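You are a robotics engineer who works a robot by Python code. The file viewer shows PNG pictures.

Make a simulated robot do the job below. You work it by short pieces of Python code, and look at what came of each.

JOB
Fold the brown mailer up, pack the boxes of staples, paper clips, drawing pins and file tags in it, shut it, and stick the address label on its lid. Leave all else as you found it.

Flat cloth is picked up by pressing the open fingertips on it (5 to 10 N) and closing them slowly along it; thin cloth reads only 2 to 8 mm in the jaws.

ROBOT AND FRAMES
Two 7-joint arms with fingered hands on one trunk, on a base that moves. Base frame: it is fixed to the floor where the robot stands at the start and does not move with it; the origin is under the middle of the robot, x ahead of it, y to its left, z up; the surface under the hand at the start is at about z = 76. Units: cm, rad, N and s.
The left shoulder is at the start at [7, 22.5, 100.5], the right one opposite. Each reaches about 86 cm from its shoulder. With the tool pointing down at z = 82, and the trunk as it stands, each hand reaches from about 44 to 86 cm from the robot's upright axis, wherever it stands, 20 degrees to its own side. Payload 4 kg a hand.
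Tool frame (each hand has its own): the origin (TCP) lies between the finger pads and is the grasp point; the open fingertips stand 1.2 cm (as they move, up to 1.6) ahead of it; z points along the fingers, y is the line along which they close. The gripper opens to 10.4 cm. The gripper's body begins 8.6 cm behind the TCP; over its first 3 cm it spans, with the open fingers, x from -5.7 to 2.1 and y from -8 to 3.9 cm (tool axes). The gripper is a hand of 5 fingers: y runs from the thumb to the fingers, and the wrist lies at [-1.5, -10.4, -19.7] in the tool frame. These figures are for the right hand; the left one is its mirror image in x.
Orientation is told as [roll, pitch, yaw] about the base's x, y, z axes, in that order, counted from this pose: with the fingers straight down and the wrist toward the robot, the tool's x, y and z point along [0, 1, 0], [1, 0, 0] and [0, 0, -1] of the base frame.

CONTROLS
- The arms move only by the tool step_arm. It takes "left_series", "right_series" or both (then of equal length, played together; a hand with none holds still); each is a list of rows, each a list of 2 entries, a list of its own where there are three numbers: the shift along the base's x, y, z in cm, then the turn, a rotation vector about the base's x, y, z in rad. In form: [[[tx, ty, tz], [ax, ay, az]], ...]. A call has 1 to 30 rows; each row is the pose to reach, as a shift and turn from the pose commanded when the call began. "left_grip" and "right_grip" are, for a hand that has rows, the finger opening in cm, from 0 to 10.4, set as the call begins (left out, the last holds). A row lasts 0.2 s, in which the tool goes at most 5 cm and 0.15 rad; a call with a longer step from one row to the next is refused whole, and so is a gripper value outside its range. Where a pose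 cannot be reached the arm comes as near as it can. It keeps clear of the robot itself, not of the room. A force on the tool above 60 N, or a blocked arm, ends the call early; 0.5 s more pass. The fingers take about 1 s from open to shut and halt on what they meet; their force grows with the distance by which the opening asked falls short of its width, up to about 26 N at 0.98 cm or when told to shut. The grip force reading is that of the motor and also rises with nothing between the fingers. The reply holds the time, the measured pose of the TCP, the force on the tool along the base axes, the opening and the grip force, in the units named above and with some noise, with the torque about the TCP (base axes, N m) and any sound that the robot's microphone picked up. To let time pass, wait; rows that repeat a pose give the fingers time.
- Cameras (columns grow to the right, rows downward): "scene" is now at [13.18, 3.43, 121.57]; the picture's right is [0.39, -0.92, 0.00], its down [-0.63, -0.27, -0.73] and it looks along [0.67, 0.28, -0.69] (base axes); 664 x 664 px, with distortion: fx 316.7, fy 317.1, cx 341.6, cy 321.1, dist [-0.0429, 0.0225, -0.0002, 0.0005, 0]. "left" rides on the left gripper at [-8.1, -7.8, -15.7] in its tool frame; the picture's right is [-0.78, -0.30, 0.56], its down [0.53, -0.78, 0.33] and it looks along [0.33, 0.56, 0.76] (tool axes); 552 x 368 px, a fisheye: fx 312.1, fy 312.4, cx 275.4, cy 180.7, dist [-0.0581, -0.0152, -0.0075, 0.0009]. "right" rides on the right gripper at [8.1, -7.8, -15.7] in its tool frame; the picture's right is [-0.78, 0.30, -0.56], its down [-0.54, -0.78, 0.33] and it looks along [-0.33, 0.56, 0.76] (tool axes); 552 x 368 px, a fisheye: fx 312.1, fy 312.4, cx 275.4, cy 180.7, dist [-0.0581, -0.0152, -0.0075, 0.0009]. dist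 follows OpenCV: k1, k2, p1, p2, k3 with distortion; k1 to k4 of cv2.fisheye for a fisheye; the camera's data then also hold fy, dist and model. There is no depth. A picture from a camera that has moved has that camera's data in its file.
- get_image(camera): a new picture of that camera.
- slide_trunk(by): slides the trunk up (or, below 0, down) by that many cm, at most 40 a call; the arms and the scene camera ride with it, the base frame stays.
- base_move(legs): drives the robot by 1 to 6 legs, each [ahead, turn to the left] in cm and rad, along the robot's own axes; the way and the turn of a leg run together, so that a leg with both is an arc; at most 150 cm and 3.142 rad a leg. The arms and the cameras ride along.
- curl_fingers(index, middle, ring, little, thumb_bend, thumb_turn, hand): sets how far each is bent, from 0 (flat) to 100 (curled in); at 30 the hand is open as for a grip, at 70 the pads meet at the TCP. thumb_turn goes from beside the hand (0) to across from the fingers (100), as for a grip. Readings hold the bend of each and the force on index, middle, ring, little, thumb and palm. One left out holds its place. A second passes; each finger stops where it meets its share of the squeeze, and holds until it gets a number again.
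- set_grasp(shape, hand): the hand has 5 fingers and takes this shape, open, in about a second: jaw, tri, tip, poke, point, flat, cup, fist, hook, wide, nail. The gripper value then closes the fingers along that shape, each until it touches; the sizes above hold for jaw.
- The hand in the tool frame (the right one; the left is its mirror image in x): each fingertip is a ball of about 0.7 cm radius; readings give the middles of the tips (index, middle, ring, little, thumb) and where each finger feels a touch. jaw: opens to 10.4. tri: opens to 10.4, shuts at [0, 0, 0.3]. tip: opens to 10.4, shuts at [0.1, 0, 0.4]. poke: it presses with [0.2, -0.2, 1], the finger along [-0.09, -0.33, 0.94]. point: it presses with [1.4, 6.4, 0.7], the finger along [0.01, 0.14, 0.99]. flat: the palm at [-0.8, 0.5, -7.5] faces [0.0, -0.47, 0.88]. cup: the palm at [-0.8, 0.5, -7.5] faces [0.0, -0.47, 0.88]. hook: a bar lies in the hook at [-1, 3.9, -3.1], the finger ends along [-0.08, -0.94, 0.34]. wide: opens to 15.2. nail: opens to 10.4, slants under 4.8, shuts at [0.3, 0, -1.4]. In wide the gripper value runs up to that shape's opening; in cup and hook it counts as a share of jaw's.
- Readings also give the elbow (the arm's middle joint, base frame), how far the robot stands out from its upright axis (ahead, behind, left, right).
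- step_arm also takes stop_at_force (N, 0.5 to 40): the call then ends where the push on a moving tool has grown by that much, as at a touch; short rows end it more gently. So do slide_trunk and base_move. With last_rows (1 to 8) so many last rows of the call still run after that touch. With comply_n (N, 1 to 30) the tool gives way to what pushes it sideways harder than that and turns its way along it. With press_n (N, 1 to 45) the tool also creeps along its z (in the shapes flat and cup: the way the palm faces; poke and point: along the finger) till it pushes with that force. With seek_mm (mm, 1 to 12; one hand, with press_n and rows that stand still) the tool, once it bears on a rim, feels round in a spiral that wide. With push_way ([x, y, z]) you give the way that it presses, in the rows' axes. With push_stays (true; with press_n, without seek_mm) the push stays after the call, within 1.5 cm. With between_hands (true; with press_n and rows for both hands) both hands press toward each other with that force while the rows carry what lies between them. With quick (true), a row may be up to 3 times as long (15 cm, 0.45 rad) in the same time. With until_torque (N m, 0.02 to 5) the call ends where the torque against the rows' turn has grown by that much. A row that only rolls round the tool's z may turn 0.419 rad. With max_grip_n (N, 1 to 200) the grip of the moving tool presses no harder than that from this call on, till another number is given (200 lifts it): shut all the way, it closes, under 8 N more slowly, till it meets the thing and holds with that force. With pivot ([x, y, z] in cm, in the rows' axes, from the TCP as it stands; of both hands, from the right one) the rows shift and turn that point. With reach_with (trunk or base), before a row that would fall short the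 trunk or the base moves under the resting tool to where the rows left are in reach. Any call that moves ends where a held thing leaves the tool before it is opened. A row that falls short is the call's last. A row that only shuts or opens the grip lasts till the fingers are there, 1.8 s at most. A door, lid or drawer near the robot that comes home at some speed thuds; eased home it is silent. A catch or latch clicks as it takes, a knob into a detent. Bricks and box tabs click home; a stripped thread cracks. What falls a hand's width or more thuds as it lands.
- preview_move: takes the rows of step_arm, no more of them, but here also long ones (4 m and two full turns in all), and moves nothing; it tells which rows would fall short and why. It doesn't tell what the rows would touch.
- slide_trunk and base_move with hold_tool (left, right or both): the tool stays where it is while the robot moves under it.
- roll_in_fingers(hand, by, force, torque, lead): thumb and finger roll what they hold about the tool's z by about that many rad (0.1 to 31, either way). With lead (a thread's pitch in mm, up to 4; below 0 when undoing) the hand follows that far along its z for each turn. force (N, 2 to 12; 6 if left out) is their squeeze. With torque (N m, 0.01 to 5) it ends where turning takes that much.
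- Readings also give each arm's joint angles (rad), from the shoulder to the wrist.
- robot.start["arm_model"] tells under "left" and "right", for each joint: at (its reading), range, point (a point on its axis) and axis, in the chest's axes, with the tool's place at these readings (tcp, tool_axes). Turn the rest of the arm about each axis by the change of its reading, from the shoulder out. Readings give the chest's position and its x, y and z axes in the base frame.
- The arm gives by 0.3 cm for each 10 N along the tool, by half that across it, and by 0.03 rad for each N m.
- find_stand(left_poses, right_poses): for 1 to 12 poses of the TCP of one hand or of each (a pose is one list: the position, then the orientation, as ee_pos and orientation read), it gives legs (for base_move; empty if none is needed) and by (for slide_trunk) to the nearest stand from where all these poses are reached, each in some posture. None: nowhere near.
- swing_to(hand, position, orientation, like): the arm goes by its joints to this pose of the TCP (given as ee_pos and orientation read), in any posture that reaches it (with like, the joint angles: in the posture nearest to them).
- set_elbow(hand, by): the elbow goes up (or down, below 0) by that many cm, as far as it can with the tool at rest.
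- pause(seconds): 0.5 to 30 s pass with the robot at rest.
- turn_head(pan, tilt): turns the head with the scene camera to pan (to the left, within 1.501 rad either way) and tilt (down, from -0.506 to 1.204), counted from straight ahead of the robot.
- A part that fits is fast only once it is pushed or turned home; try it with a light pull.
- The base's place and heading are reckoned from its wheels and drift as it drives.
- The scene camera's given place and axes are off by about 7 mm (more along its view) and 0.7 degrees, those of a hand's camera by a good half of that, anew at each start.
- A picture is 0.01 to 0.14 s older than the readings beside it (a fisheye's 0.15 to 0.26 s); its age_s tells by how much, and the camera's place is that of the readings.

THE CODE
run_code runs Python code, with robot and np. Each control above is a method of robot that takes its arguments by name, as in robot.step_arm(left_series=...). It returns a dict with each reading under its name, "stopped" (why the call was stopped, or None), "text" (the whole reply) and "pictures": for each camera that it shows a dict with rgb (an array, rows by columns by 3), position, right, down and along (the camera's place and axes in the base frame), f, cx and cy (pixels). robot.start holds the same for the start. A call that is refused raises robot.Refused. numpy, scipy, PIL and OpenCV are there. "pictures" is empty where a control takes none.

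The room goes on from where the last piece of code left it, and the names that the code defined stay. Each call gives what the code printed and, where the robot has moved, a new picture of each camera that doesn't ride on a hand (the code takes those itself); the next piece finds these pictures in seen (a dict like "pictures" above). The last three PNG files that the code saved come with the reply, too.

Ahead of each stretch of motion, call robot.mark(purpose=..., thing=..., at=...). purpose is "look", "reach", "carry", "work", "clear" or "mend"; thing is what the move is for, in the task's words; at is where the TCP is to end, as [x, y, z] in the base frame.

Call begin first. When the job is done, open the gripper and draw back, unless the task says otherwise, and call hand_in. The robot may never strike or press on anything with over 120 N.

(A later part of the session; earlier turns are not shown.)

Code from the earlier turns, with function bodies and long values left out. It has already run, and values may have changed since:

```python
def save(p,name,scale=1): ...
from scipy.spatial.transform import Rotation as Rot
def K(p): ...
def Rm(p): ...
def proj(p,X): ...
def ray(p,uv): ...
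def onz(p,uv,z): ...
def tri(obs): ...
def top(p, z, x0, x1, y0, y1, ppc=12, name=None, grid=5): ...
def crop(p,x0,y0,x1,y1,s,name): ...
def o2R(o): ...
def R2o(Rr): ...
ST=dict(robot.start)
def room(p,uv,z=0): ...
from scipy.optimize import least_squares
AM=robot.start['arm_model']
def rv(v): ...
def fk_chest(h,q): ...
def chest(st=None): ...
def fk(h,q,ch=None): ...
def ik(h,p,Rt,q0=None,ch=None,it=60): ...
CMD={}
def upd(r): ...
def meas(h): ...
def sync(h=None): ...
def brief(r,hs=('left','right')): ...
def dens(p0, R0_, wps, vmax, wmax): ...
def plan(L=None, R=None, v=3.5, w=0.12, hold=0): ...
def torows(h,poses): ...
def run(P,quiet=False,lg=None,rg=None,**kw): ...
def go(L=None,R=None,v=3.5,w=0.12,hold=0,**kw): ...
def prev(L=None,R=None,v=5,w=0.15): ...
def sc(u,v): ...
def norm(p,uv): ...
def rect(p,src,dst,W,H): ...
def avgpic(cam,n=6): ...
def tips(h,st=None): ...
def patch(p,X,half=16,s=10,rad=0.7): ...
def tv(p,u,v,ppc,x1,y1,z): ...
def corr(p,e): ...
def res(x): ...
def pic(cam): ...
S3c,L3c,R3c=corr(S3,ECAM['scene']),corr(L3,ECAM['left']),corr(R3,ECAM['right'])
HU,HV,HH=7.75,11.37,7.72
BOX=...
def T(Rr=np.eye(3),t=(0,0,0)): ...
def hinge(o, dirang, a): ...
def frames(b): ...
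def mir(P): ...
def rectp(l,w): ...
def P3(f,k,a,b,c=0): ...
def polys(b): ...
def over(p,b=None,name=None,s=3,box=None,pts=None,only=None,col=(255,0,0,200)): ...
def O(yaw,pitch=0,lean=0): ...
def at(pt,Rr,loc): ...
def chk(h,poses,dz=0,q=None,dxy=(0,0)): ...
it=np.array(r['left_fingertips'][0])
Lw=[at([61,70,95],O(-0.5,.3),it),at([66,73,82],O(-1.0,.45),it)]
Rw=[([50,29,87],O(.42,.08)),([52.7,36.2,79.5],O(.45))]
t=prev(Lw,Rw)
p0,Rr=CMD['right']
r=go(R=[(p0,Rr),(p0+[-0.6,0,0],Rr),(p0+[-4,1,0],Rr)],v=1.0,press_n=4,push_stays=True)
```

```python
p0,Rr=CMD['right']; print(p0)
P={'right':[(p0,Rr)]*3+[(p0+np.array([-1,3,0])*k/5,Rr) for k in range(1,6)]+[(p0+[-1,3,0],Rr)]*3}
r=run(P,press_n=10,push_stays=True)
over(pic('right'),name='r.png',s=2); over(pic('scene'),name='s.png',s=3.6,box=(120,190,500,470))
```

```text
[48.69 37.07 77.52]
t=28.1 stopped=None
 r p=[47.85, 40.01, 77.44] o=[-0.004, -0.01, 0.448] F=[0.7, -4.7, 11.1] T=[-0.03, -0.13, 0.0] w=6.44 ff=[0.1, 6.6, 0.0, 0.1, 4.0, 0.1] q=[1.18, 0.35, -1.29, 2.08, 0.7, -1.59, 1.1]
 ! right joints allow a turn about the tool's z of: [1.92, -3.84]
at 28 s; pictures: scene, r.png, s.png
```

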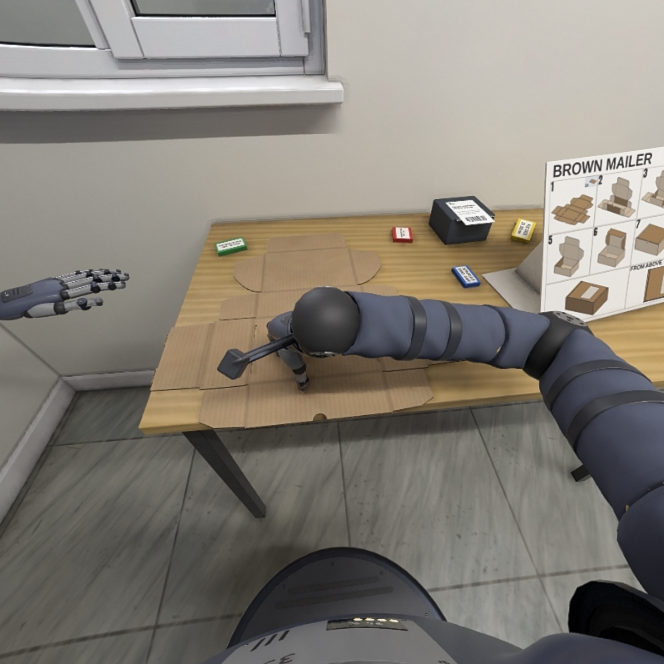

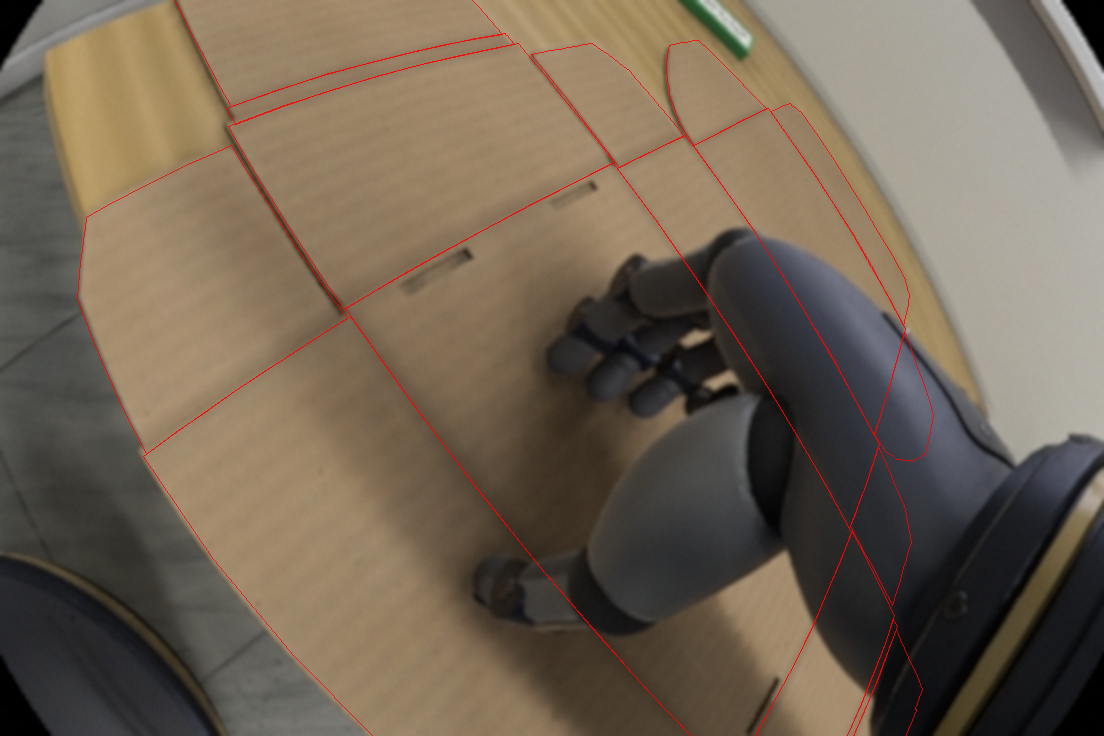

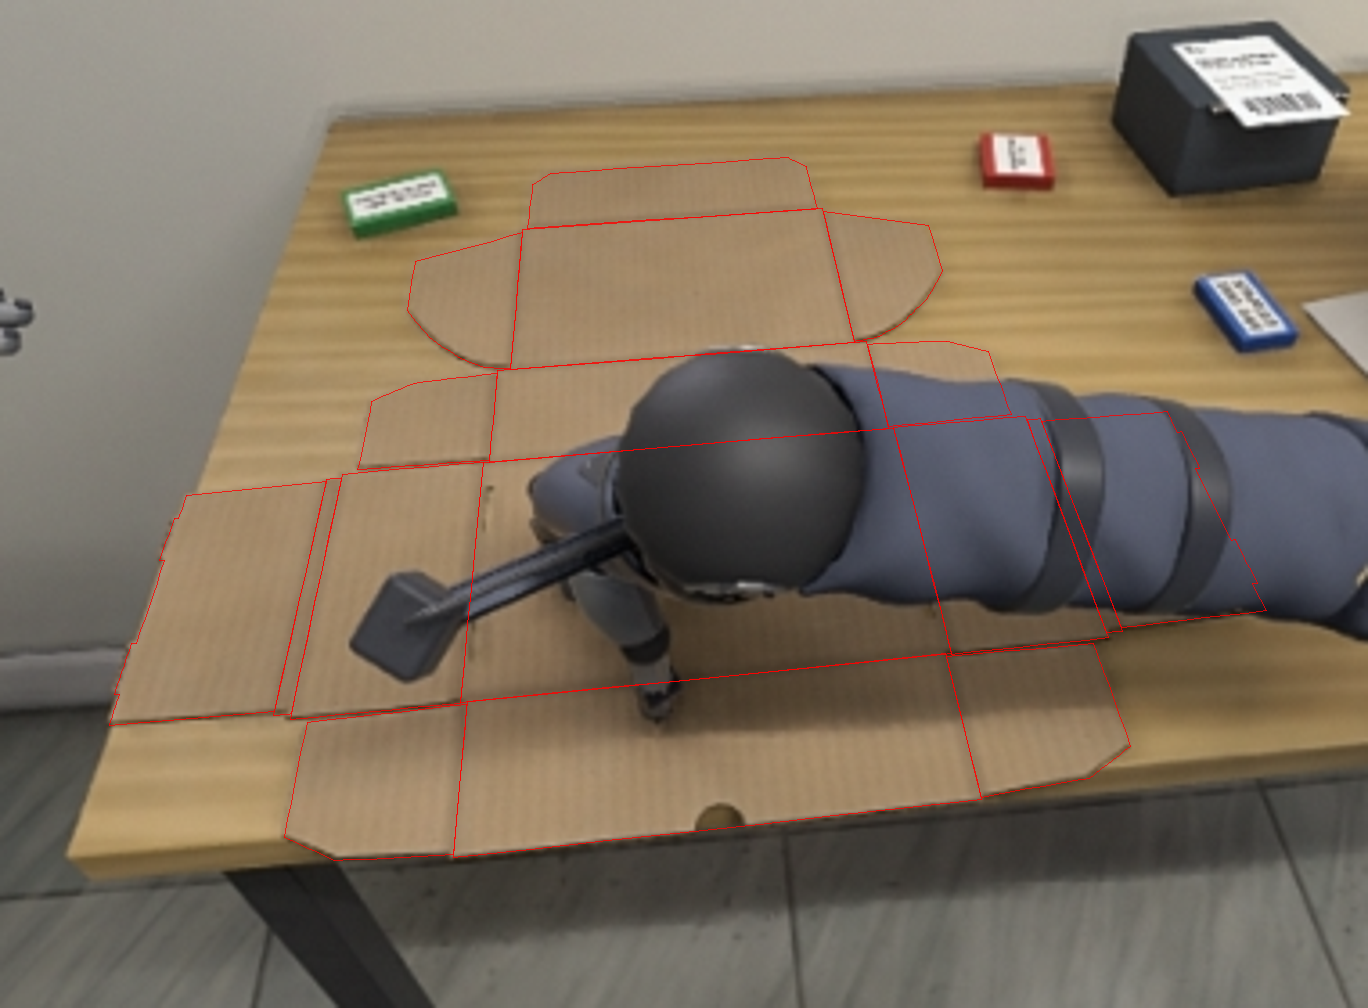

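```python
FL=np.array(ST['left_fingertips']); print(FL)
mt=FL[1]
def Wb(u,v,h,b=None):
    b=b or BOX
    return rv([0,0,b['yaw']])@np.array([u,v,0.])+[b['x'],b['y'],76.3+h]
for dz in (0,10):
  for yaw in(-0.5,-0.7):
    Rr=O(yaw,.45)
    print(dz,yaw,((FL-mt)@Rr.T).round(1).tolist())
    chk('left',[at([45,70,84],O(-0.9,.45),mt),at([35,50,78],Rr,mt),at([38.6,41,74.6],Rr,mt),at([45,41,83],Rr,mt)],dz)
Rr=O(-.6,.45)
prev(L=[at([45,70,84],O(-0.9,.45),mt),at([35,50,78],Rr,mt),at([38.6,41,74.6],Rr,mt),at([45,41,83],Rr,mt)])
```

```text
[[-1.13  9.58 -2.56]
 [ 1.01 10.57 -1.9 ]
 [ 3.25  9.77 -2.38]
 [ 5.37  7.65 -3.6 ]
 [-4.02  5.65 -4.71]]
0 -0.5 [[-2.1, -1.3, 0.2], [0.0, 0.0, 0.0], [0.3, 2.4, 0.1], [-0.9, 5.4, 0.3], [-7.4, -1.7, 0.4]]
l [38.8 76.2 77.7] err 0.0 0.00 q [-0.47  0.83  0.79  1.94  1.95 -1.36 -1.03] margin 0.58 elb [ 0. 83. 81.] wr [29. 91. 91.]
l [26.9 53.3 71.7] err 10.3 0.24 q [-1.05 -0.24  0.4   2.51  1.15 -1.06 -1.09] margin 0.00 elb [-18.  51.  83.] wr [10. 64. 78.]
l [30.5 44.3 68.3] err 5.5 0.11 q [-0.88  0.09 -0.25  2.51  0.29 -0.71 -0.48] margin 0.00 elb [-15.  60.  78.] wr [15. 54. 78.]
l [36.9 44.3 76.7] err 10.4 0.25 q [-0.35  0.25 -0.34  2.51  0.16 -1.25 -0.  ] margin 0.00 elb [-0. 66. 70.] wr [25. 54. 84.]
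0 -0.7 [[-2.3, -0.9, 0.2], [0.0, 0.0, 0.0], [0.7, 2.3, 0.1], [0.2, 5.5, 0.3], [-7.6, -0.2, 0.4]]
l [38.8 76.2 77.7] err 0.0 0.00 q [-0.47  0.83  0.79  1.94  1.95 -1.36 -1.03] margin 0.58 elb [ 0. 83. 81.] wr [29. 91. 91.]
l [27.7 54.8 71.7] err 5.7 0.15 q [-0.83 -0.02  0.55  2.51  1.31 -1.24 -0.99] margin 0.00 elb [-14.  58.  77.] wr [15. 70. 80.]
l [31.3 45.8 68.3] err 3.8 0.08 q [-0.75  0.13 -0.04  2.51  0.73 -0.93 -0.72] margin 0.00 elb [-12.  62.  75.] wr [19. 59. 79.]
l [37.7 45.8 76.7] err 6.4 0.16 q [-0.25  0.36 -0.11  2.51  0.63 -1.24 -0.15] margin 0.00 elb [ 3. 70. 70.] wr [28. 59. 86.]
10 -0.5 [[-2.1, -1.3, 0.2], [0.0, 0.0, 0.0], [0.3, 2.4, 0.1], [-0.9, 5.4, 0.3], [-7.4, -1.7, 0.4]]
l [38.8 76.2 77.7] err 0.0 0.00 q [-0.49  0.76  0.59  1.79  1.92 -1.25 -1.29] margin 0.66 elb [-1. 82. 89.] wr [29. 91. 91.]
l [26.9 53.3 71.7] err 0.0 0.00 q [-0.99 -0.13  0.27  2.43  1.2  -0.83 -1.29] margin 0.09 elb [-17.  54.  91.] wr [12. 63. 85.]
l [30.5 44.3 68.3] err 0.0 0.00 q [-0.86  0.07 -0.19  2.3   0.58 -0.46 -0.77] margin 0.22 elb [-15.  60.  87.] wr [15. 54. 82.]
l [36.9 44.3 76.7] err 0.0 0.00 q [-0.55  0.22 -0.29  2.48  0.21 -0.81 -0.2 ] margin 0.03 elb [-6. 65. 82.] wr [22. 54. 90.]
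10 -0.7 [[-2.3, -0.9, 0.2], [0.0, 0.0, 0.0], [0.7, 2.3, 0.1], [0.2, 5.5, 0.3], [-7.6, -0.2, 0.4]]
l [38.8 76.2 77.7] err 0.0 0.00 q [-0.49  0.76  0.59  1.79  1.92 -1.25 -1.29] margin 0.66 elb [-1. 82. 89.] wr [29. 91. 91.]
l [27.7 54.8 71.7] err 0.0 0.00 q [-0.85 -0.01  0.39  2.37  1.31 -1.05 -1.3 ] margin 0.14 elb [-15.  58.  87.] wr [15. 68. 85.]
l [31.3 45.8 68.3] err 0.0 0.00 q [-0.76  0.15 -0.07  2.28  0.92 -0.68 -1.02] margin 0.23 elb [-12.  63.  85.] wr [19. 59. 82.]
l [37.7 45.8 76.7] err 0.0 0.00 q [-0.47  0.3  -0.14  2.44  0.65 -0.9  -0.47] margin 0.08 elb [-4. 68. 81.] wr [25. 59. 90.]
left hand would fall short: row 9, 10, 11, 12, 13, 14, 15, 16, 17 (row 9: joint 4 at its end (1 is at the shoulder); short by 1.0 cm and 0.017 rad; the last pose is in reach with the trunk moved by 10.0 cm; with reach_with the robot looks for a place from which the rows are in reach)
left fingertips at the last pose, as now bent (base frame): [[42.9, 39.5, 83.1], [45.2, 40.7, 83.0], [45.6, 43.1, 83.1], [44.8, 46.2, 83.2], [37.7, 39.7, 83.4]]
at 28 s; pictures: scene
```

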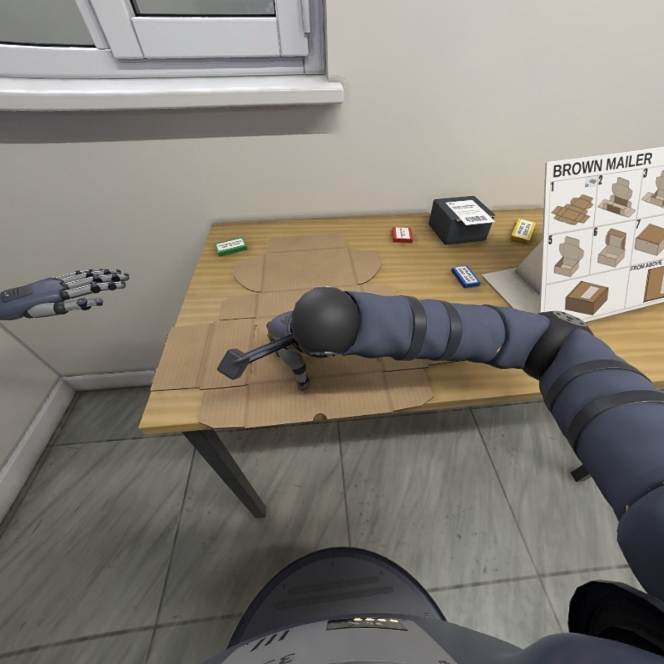

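```python
robot.mark(purpose='reach',thing='front wall of the brown mailer',at=[28,46,68.5])
r=upd(robot.slide_trunk(by=12)); sync(); brief(r)
print(onz(S3c,[(460,404),(560,393)],76.2).round(2))
RL=O(-0.5,.45)
hp=Wb(4.2,-1,0)
Lw=[at([50,62,88],O(-0.8,.45),mt),at([37,45,81],RL,mt),at([35.8,41.5,75.0],RL,mt)]
Rw=[([52,38,86],O(.45)),([hp[0]-1,hp[1],81],O(.45)),([hp[0],hp[1],78.0],O(.45))]
t=prev(Lw,Rw)
if 'short' not in t:
    go(Lw,Rw)
    p0,Rr=CMD['right']
    r=run({'right':[(p0+[0,0,-0.45],Rr)]*4},press_n=8,push_stays=True)
    print(tips('left').round(2))
    Sx=pic('scene');Lx=pic('left')
    over(Lx,name='l.png',s=2); top(Sx,76.2,34,50,20,66,28,'s.png',grid=2)
```

```text
t=30.2 stopped=None
 l p=[63.21, 79.6, 88.07] o=[-0.004, -0.449, -0.999] F=[1.0, 0.7, -0.6] T=[-0.01, 0.02, 0.02] w=9.6 ff=[0.1, 0.0, 0.0, 0.1, 0.1, 0.0] q=[0.91, 0.95, -0.62, 0.85, 2.12, -1.35, -1.41]
 r p=[47.68, 40.01, 88.94] o=[-0.004, -0.002, 0.45] F=[-0.4, -0.6, -0.2] T=[0.04, -0.01, 0.01] w=6.59 ff=[0.1, 0.0, 0.0, 0.0, 0.0, 0.0] q=[1.17, 0.35, -1.3, 2.08, 0.7, -1.59, 1.11]
[[39.   13.64 76.2 ]
 [39.3  -3.5  76.2 ]]
every row is in reach
left fingertips at the last pose, as now bent (base frame): [[33.5, 40.1, 75.2], [35.7, 41.5, 75.1], [35.9, 43.9, 75.2], [34.7, 47.0, 75.4], [28.3, 39.8, 75.5]]
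right fingertips at the last pose, as now bent (base frame): [[61.1, 37.8, 77.7], [61.9, 36.3, 77.7], [62.6, 34.8, 78.1], [63.5, 33.6, 79.3], [54.2, 33.9, 77.8]]
t=35.7 stopped=None
 l p=[27.58, 44.76, 68.78] o=[-0.001, -0.45, -0.499] F=[0.6, 0.0, -0.4] T=[-0.01, -0.02, -0.02] w=9.6 ff=[0.0, 0.1, 0.0, 0.1, 0.0, 0.0] q=[-0.55, 0.78, -0.81, 2.26, 2.15, 0.56, -1.92]
 r p=[57.92, 35.48, 77.99] o=[0.004, -0.003, 0.451] F=[0.0, -0.8, -0.2] T=[0.02, 0.0, 0.03] w=6.59 ff=[0.1, 0.0, 0.0, 0.0, 0.0, 0.0] q=[1.04, 0.45, -1.35, 1.71, 0.63, -1.15, 0.86]
 ! left joints allow a turn about the tool's z of: [1.571, -1.571]
 ! right joints allow a turn about the tool's z of: [2.618, -2.443]
t=36.8 stopped=None
 r p=[57.95, 35.55, 77.49] o=[0.005, -0.007, 0.448] F=[0.5, -0.5, 8.6] T=[-0.09, 0.1, -0.05] w=6.58 ff=[0.0, 3.4, 0.1, 0.0, 5.4, 0.0] q=[1.03, 0.45, -1.35, 1.7, 0.61, -1.14, 0.86]
 ! right joints allow a turn about the tool's z of: [2.618, -2.269]
[[33.6  40.14 75.26]
 [35.66 41.46 75.09]
 [35.91 43.87 75.18]
 [34.79 46.9  75.34]
 [28.28 39.75 75.48]]
at 37 s; pictures: scene, l.png, s.png
```

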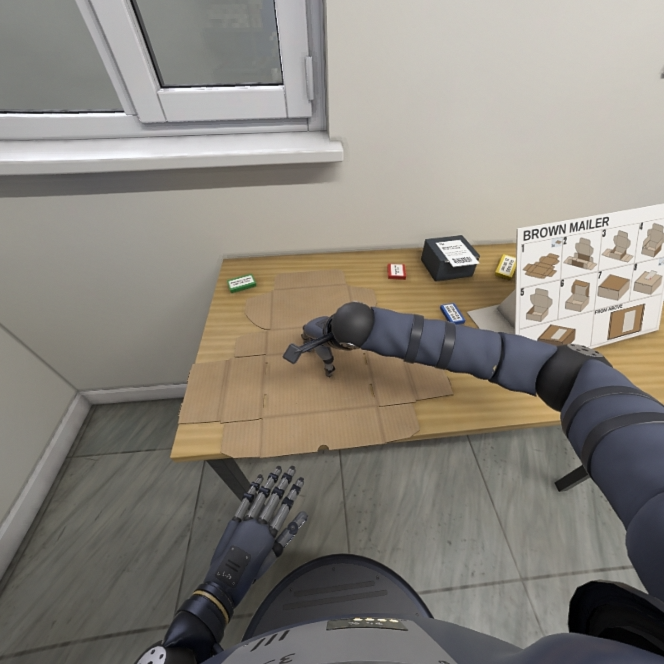

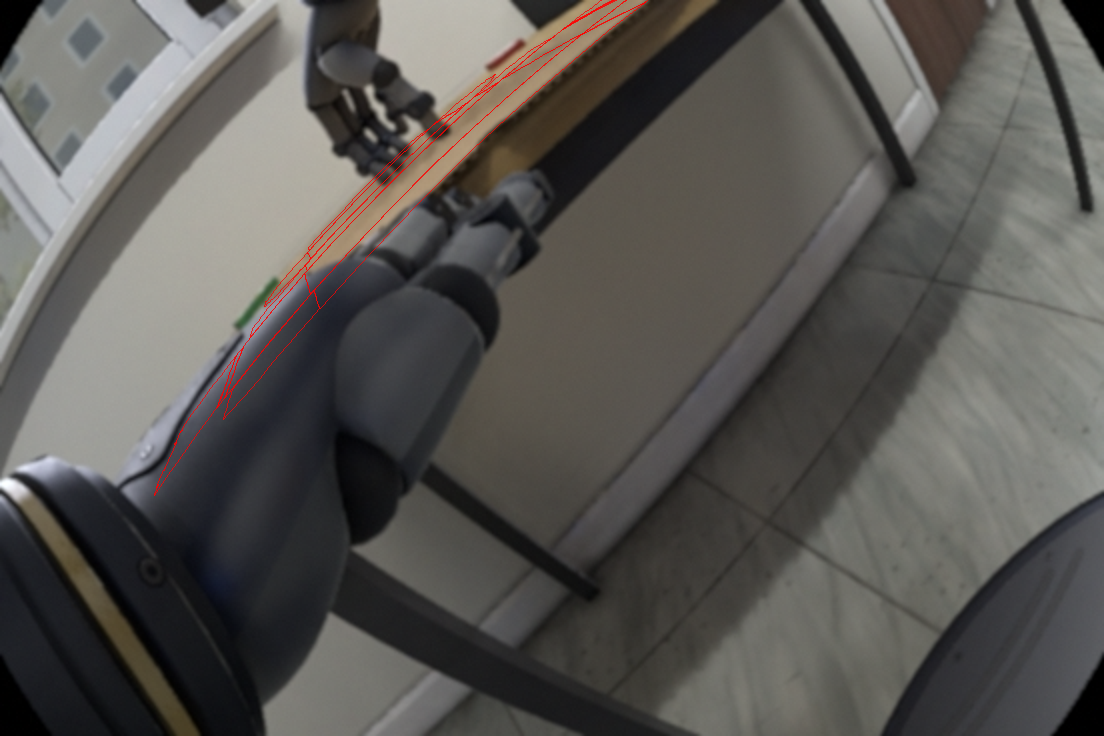

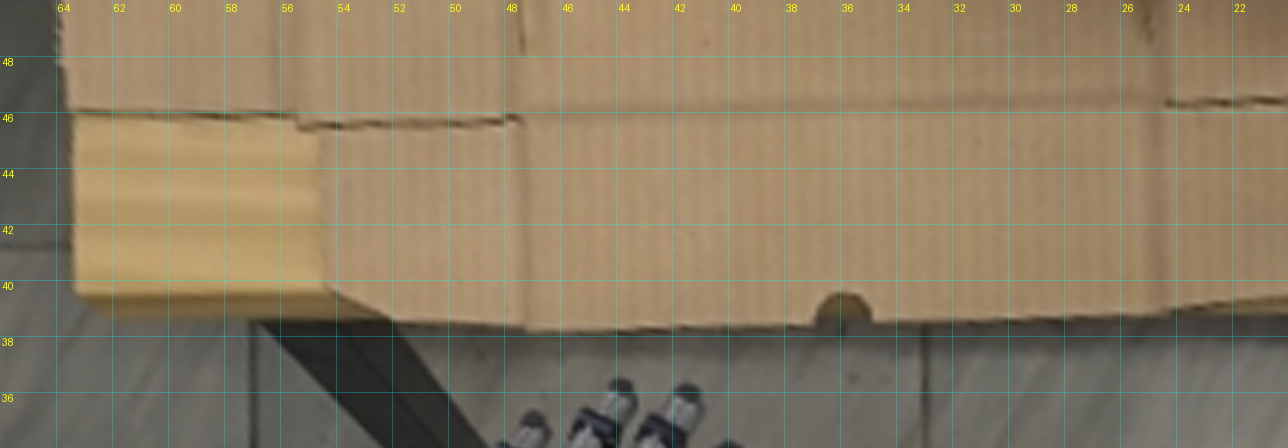

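```python
def frontpt(phi,rad=6.0,v=5.3,off=0.8):
    a=np.radians(phi); return Wb(-HU-rad*np.cos(a)-off*np.sin(a),v,rad*np.sin(a)-off*np.cos(a))
robot.mark(purpose='work',thing='fold the front wall up',at=list(at(frontpt(115),RL,mt)[0]))
Lw=[at([38.3,41.5,75.0],RL,mt),at([38.35,41.5,77.1],RL,mt)]+[at(frontpt(a,rd),RL,mt) for a,rd in((20,6.8),(32,6.3),(45,6),(60,6),(75,6),(90,6),(103,6),(115,6))]
r=go(L=Lw,v=1.5,hold=3); brief(r,['right'])
S=pic('scene'); BOX['F']=115
over(S,name='s.png',s=4,box=(160,250,480,500)); over(pic('right'),name='r.png',s=2)
```

```text
t=40.9 stopped=None
 l p=[39.35, 44.84, 75.87] o=[0.001, -0.45, -0.501] F=[-1.7, -0.7, -2.4] T=[0.06, 0.12, 0.02] w=9.6 ff=[0.0, 2.8, 0.0, 0.0, 0.0, 0.1] q=[-0.04, 0.83, -0.87, 2.36, 2.82, 0.78, -2.24]
 ! left joints allow a turn about the tool's z of: [1.571, -1.571]
t=40.9 stopped=None
 r p=[57.94, 35.55, 77.51] o=[0.004, -0.011, 0.451] F=[0.2, -0.6, 9.0] T=[0.01, -0.12, 0.0] w=6.65 ff=[0.0, 5.4, 0.0, 0.0, 2.8, 0.0] q=[1.03, 0.45, -1.35, 1.7, 0.61, -1.14, 0.86]
 ! left joints allow a turn about the tool's z of: [1.571, -1.571]
at 41 s; pictures: scene, s.png, r.png
```

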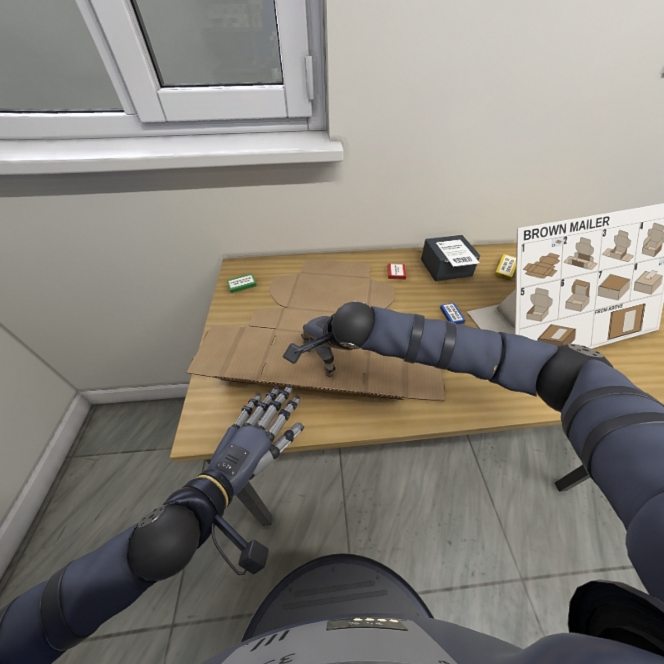

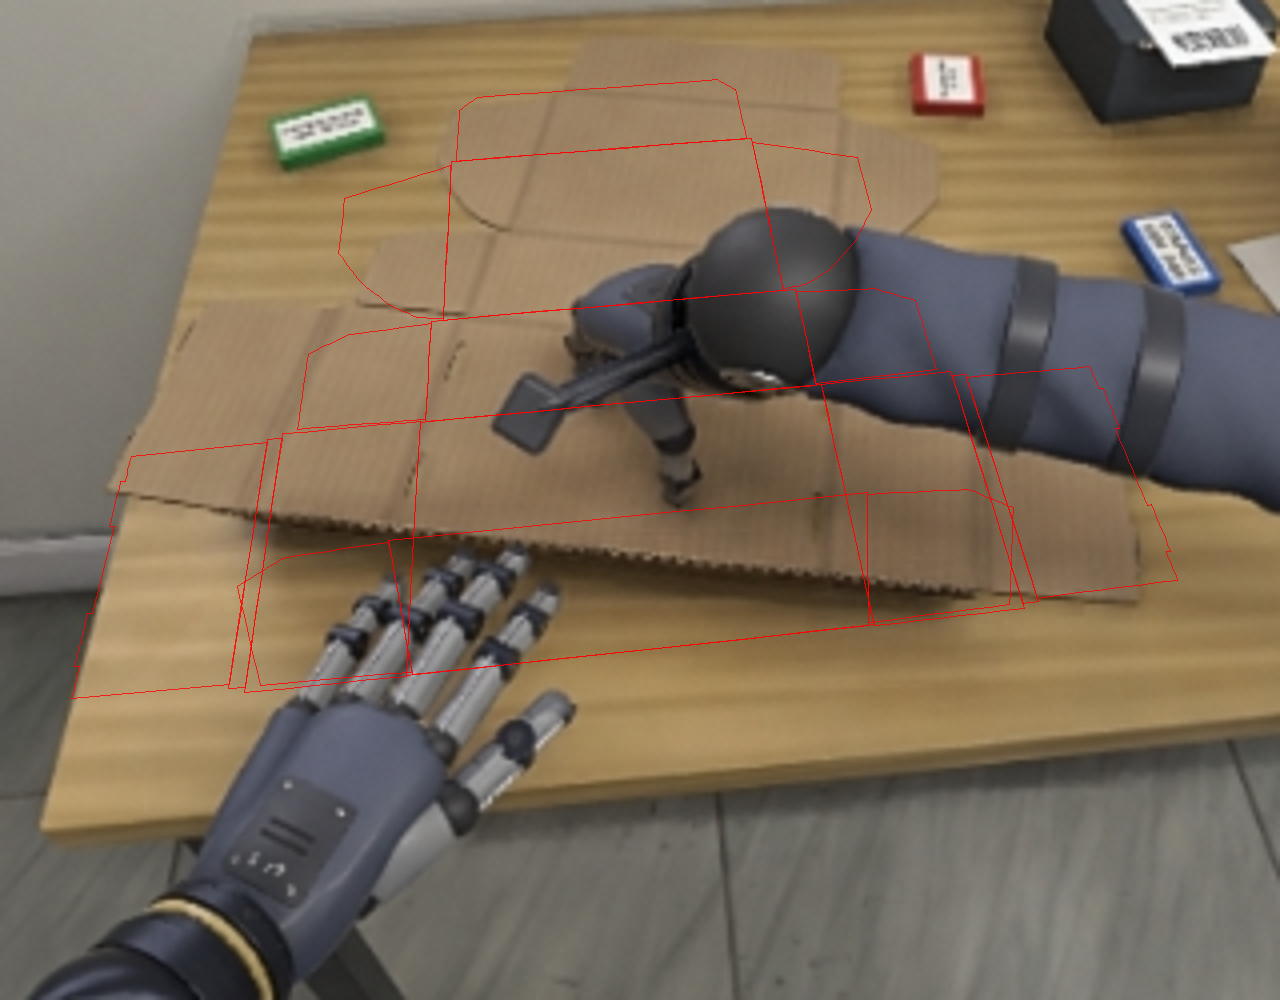

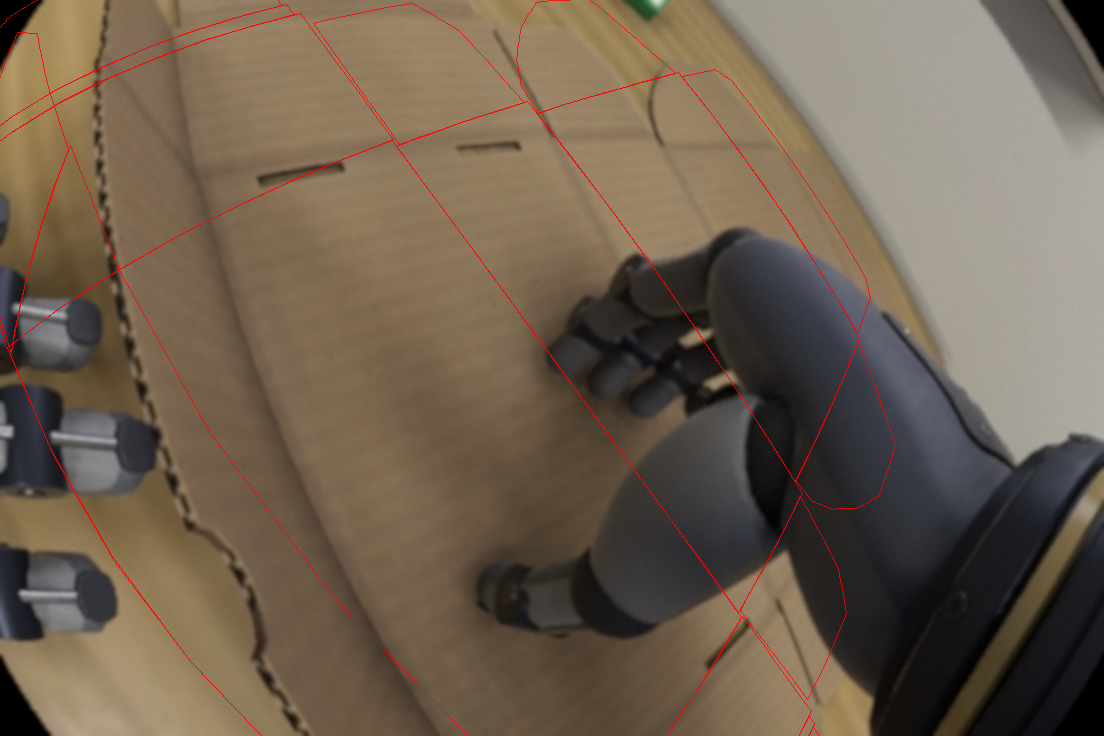

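```python
FE=dict(sLB=('base',4.1,10.95),sLF=('base',-4.05,10.95),sRB=('base',4.1,-10.95),sRF=('base',-4.05,-10.95),bl=('base',HU,HV),br=('base',HU,-HV),fl=('base',-HU,HV),fr=('base',-HU,-HV),
 hl=('lid',0,10.45),hr=('lid',0,-10.45),ll=('lid',14.85,10.4),lr=('lid',14.85,-10.4),ilf=('L2',7.45,7.2),ilb=('L2',7.45,-7.2),irf=('R2',7.45,-7.2),irb=('R2',7.45,7.2),
 Ftl=('F',7.6,-11.2),Ftr=('F',7.6,11.2),nl=('F',7.6,-1.05),nr=('F',7.6,1.05))
def fit(obs,keys,b=None,verbose=True,extra=None):
    b=dict(b or BOX); sc={'yaw':0.02,'rx':0.02,'ry':0.02}
    def f(x):
        bb=dict(b); bb.update(dict(zip(keys,x))); fr=frames(bb); o=[]
        for p,k,uv in obs:
            ft=FE[k] if isinstance(k,str) else k
            o+=list(proj(p,P3(fr,*ft))-uv)
        o+=[(x[i]-b.get(k,0))*1e-3 for i,k in enumerate(keys)]
        if extra: o+=list(extra(bb,fr))
        return np.array(o)
    s=least_squares(f,[b.get(k,0) for k in keys],loss='soft_l1'); b.update(dict(zip(keys,map(float,s.x))))
    if verbose: print({k:round(b[k],3) for k in keys},'res',np.abs(s.fun[:2*len(obs)]).reshape(-1,2).max(1).round(1))
    return b
def U(u,v,s=2,o=(0,0)): return np.array([u/s-.5+o[0],v/s-.5+o[1]])
R=pic('right'); o=(160,250)
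BOX['F']=60; BOX['z']=76.3
BOX=fit([(R,'sLF',U(302,174)),(R,'sLB',U(489,146)),(S,'ilf',U(109,488,4,o)),(S,'irf',U(1139,601,4,o)),(S,'hl',U(508,231,4,o)),(S,'lr',U(838,110,4,o)),(R,'Ftl',U(100,68)),(R,'nl',U(190,525)),(R,'nr',U(258,655))],['x','y','yaw','F'])
over(S,name='s.png',s=4,box=(160,250,480,500)); over(R,name='r.png',s=2)
fr=frames(BOX); print(np.linalg.inv(fr['base'])@np.c_[tips('right'),np.ones(5)].T); print(np.linalg.inv(fr['F'])@np.c_[tips('left'),np.ones(5)].T)
```

```text
{'x': 58.887, 'y': 36.446, 'yaw': -0.209, 'F': 61.184} res [1.5 1.3 1.9 0.7 0.4 0.9 5.5 2.8 0.5]
[[ 2.11314382  3.08856923  4.06802048  5.15007413 -4.0386372 ]
 [ 1.86452685  0.50704582 -0.69661124 -1.78712235 -3.66729796]
 [ 0.78686115  0.89951337  1.24372978  2.45976655  0.86370149]
 [ 1.          1.          1.          1.          1.        ]]
[[ 8.29763381  7.68285238  7.51907741  8.49735915 10.95991802]
 [-0.91448742 -2.79546168 -5.12707104 -7.76971879  0.56624675]
 [-2.54989185 -1.03009594 -1.28985648 -2.69960034 -6.92472546]
 [ 1.          1.          1.          1.          1.        ]]
at 41 s; pictures: s.png, r.png
```

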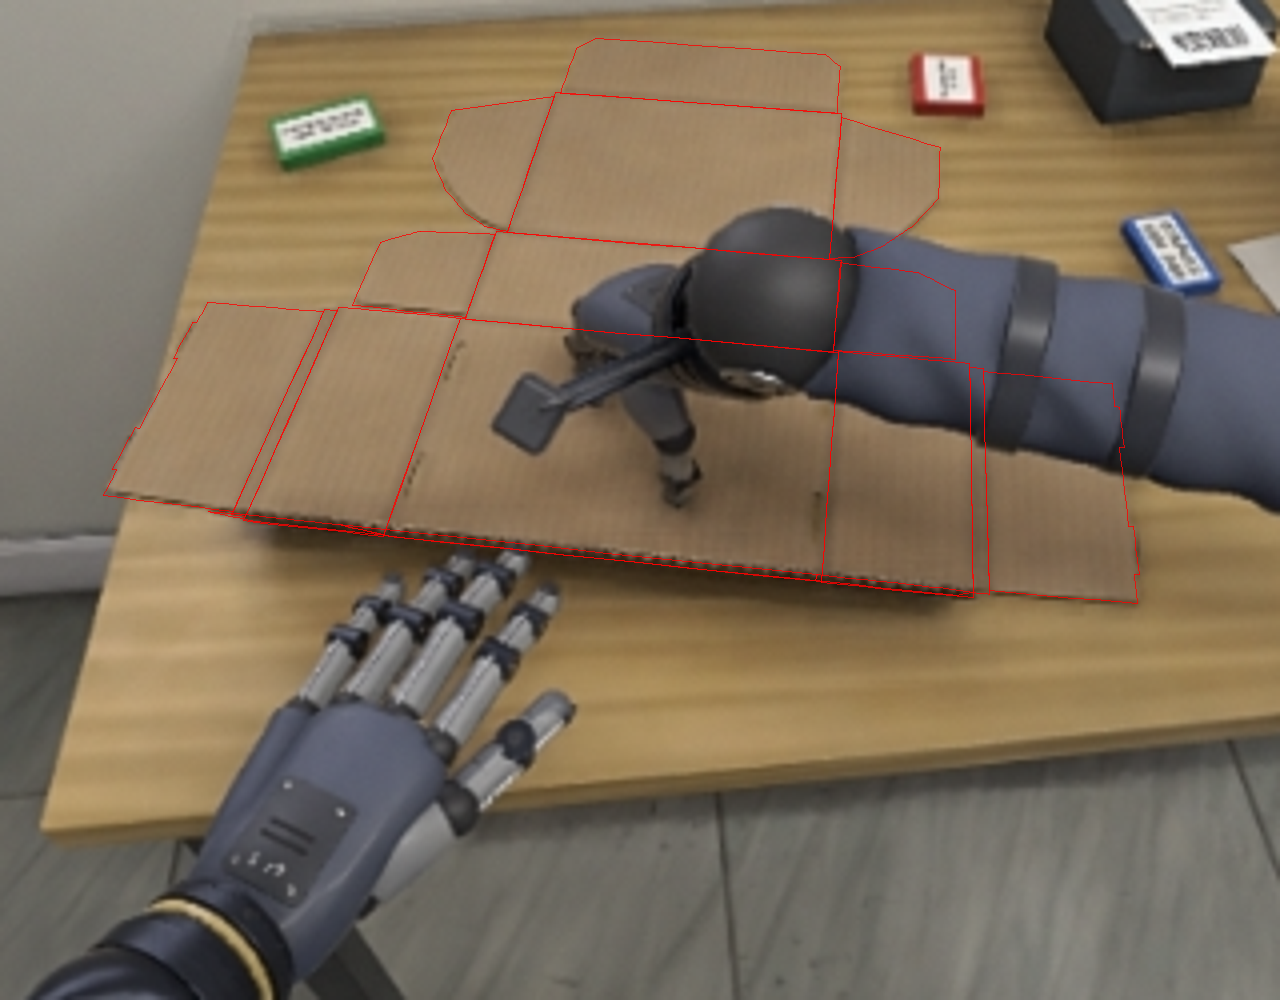

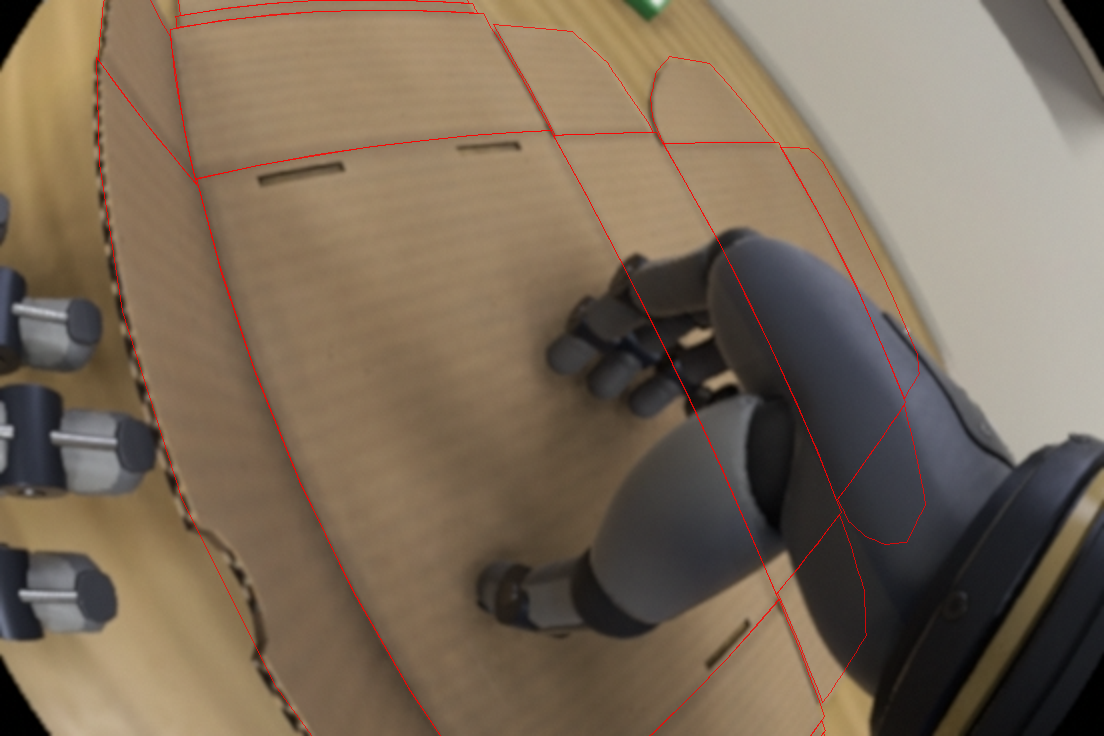

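```python
RL=O(-0.62,.45)
robot.mark(purpose='mend',thing='hold the blank more firmly for the front wall',at=list(Wb(0,0,1.2)))
tp=tips('left')[1]
r=go(L=[at(tp+[-1.3,0,-1.0],O(-.55,.45),mt),at(frontpt(28,6.0,2.5),RL,mt)],v=1.5)
R=pic('right');S=pic('scene')
BOX['F']=40
over(R,name='r.png',s=2);over(S,name='s.png',s=4,box=(160,250,480,500))
```

```text
t=42.7 stopped=None
 l p=[38.33, 45.99, 72.5] o=[0.007, -0.47, -0.621] F=[-4.5, 2.7, 1.9] T=[-0.2, -0.47, -0.02] w=9.6 ff=[0.0, 4.4, 0.1, 0.0, 0.1, 0.0] q=[-0.01, 0.95, -0.97, 2.25, 2.68, 0.54, -2.06]
 ! left joints allow a turn about the tool's z of: [5.061, -1.92]
at 43 s; pictures: scene, r.png, s.png
```

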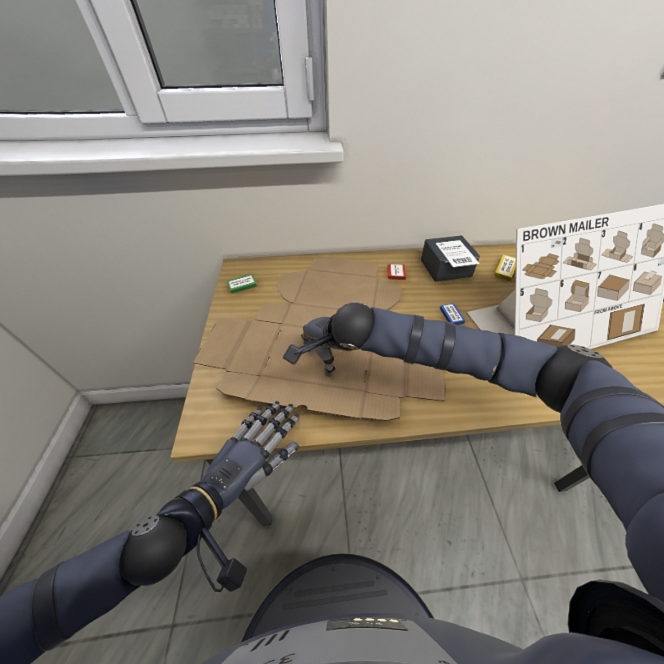

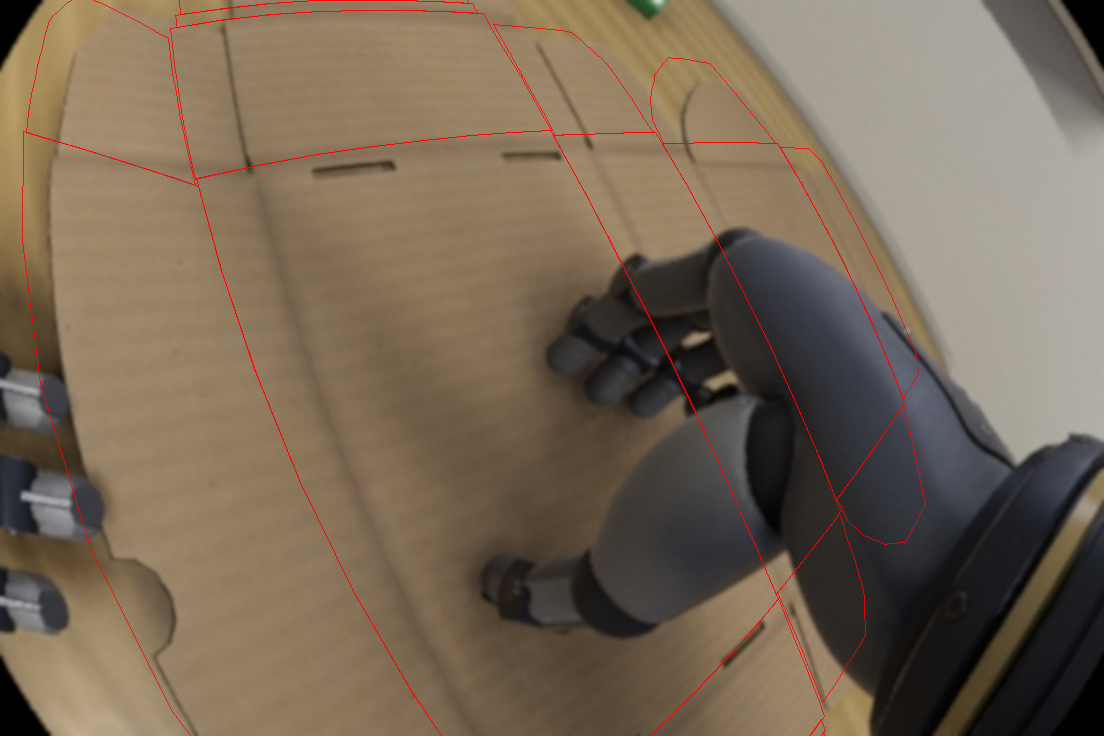

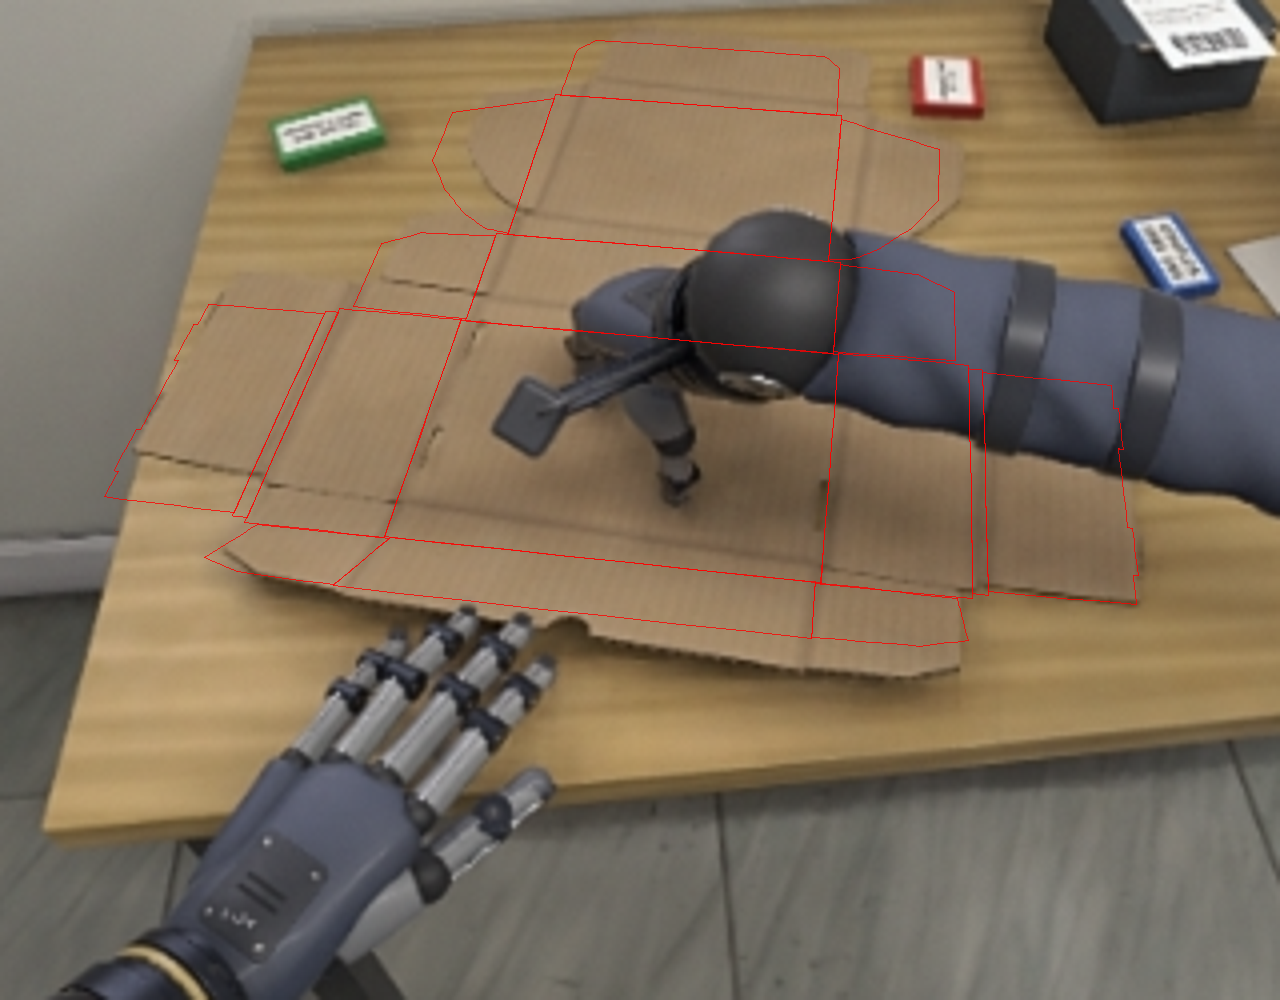

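```python
o=(160,250); BOX['F']=20
BOX=fit([(R,'sLF',U(354,169)),(R,'sLB',U(531,156)),(S,'ilf',U(133,451,4,o)),(S,'irf',U(1139,602,4,o)),(S,'hl',U(528,211,4,o)),(R,'Ftl',U(55,158)),(R,'nl',U(114,558)),(R,'nr',U(156,655)),(S,'Ftr',U(803,670,4,o))],['x','y','yaw','F'])
tp=tips('left')[1]; e=rv([0,0,BOX['yaw']])@[-1,0,0]
RL=O(-0.66,.25)
p1=tp+1.6*e+[0,0,0.3]; p2=tp+1.8*e; p2[2]=77.2
r=go(L=[at(p1,O(-.62,.45),mt),at(p2,RL,mt)],v=1.2)
R=pic('right'); over(R,name='r.png',s=2); print(tips('left').round(2))
```

```text
{'x': 60.065, 'y': 35.729, 'yaw': -0.263, 'F': 23.671} res [0.4 1.2 1.1 1.4 1.5 1.9 0.6 0.5 1.2]
t=45.5 stopped=None
 l p=[35.65, 47.37, 72.79] o=[0.0, -0.251, -0.663] F=[-0.5, -0.5, -0.4] T=[0.01, 0.03, -0.01] w=9.6 ff=[0.0, 0.0, 0.0, 0.1, 0.1, 0.0] q=[0.77, 1.09, -1.76, 2.37, 2.86, 0.79, -1.85]
 ! left joints allow a turn about the tool's z of: [1.047, -2.094]
[[41.77 41.16 77.65]
 [44.03 42.2  77.29]
 [44.59 44.33 77.54]
 [44.09 47.59 78.18]
 [36.57 41.55 78.76]]
at 45 s; pictures: scene, r.png
```

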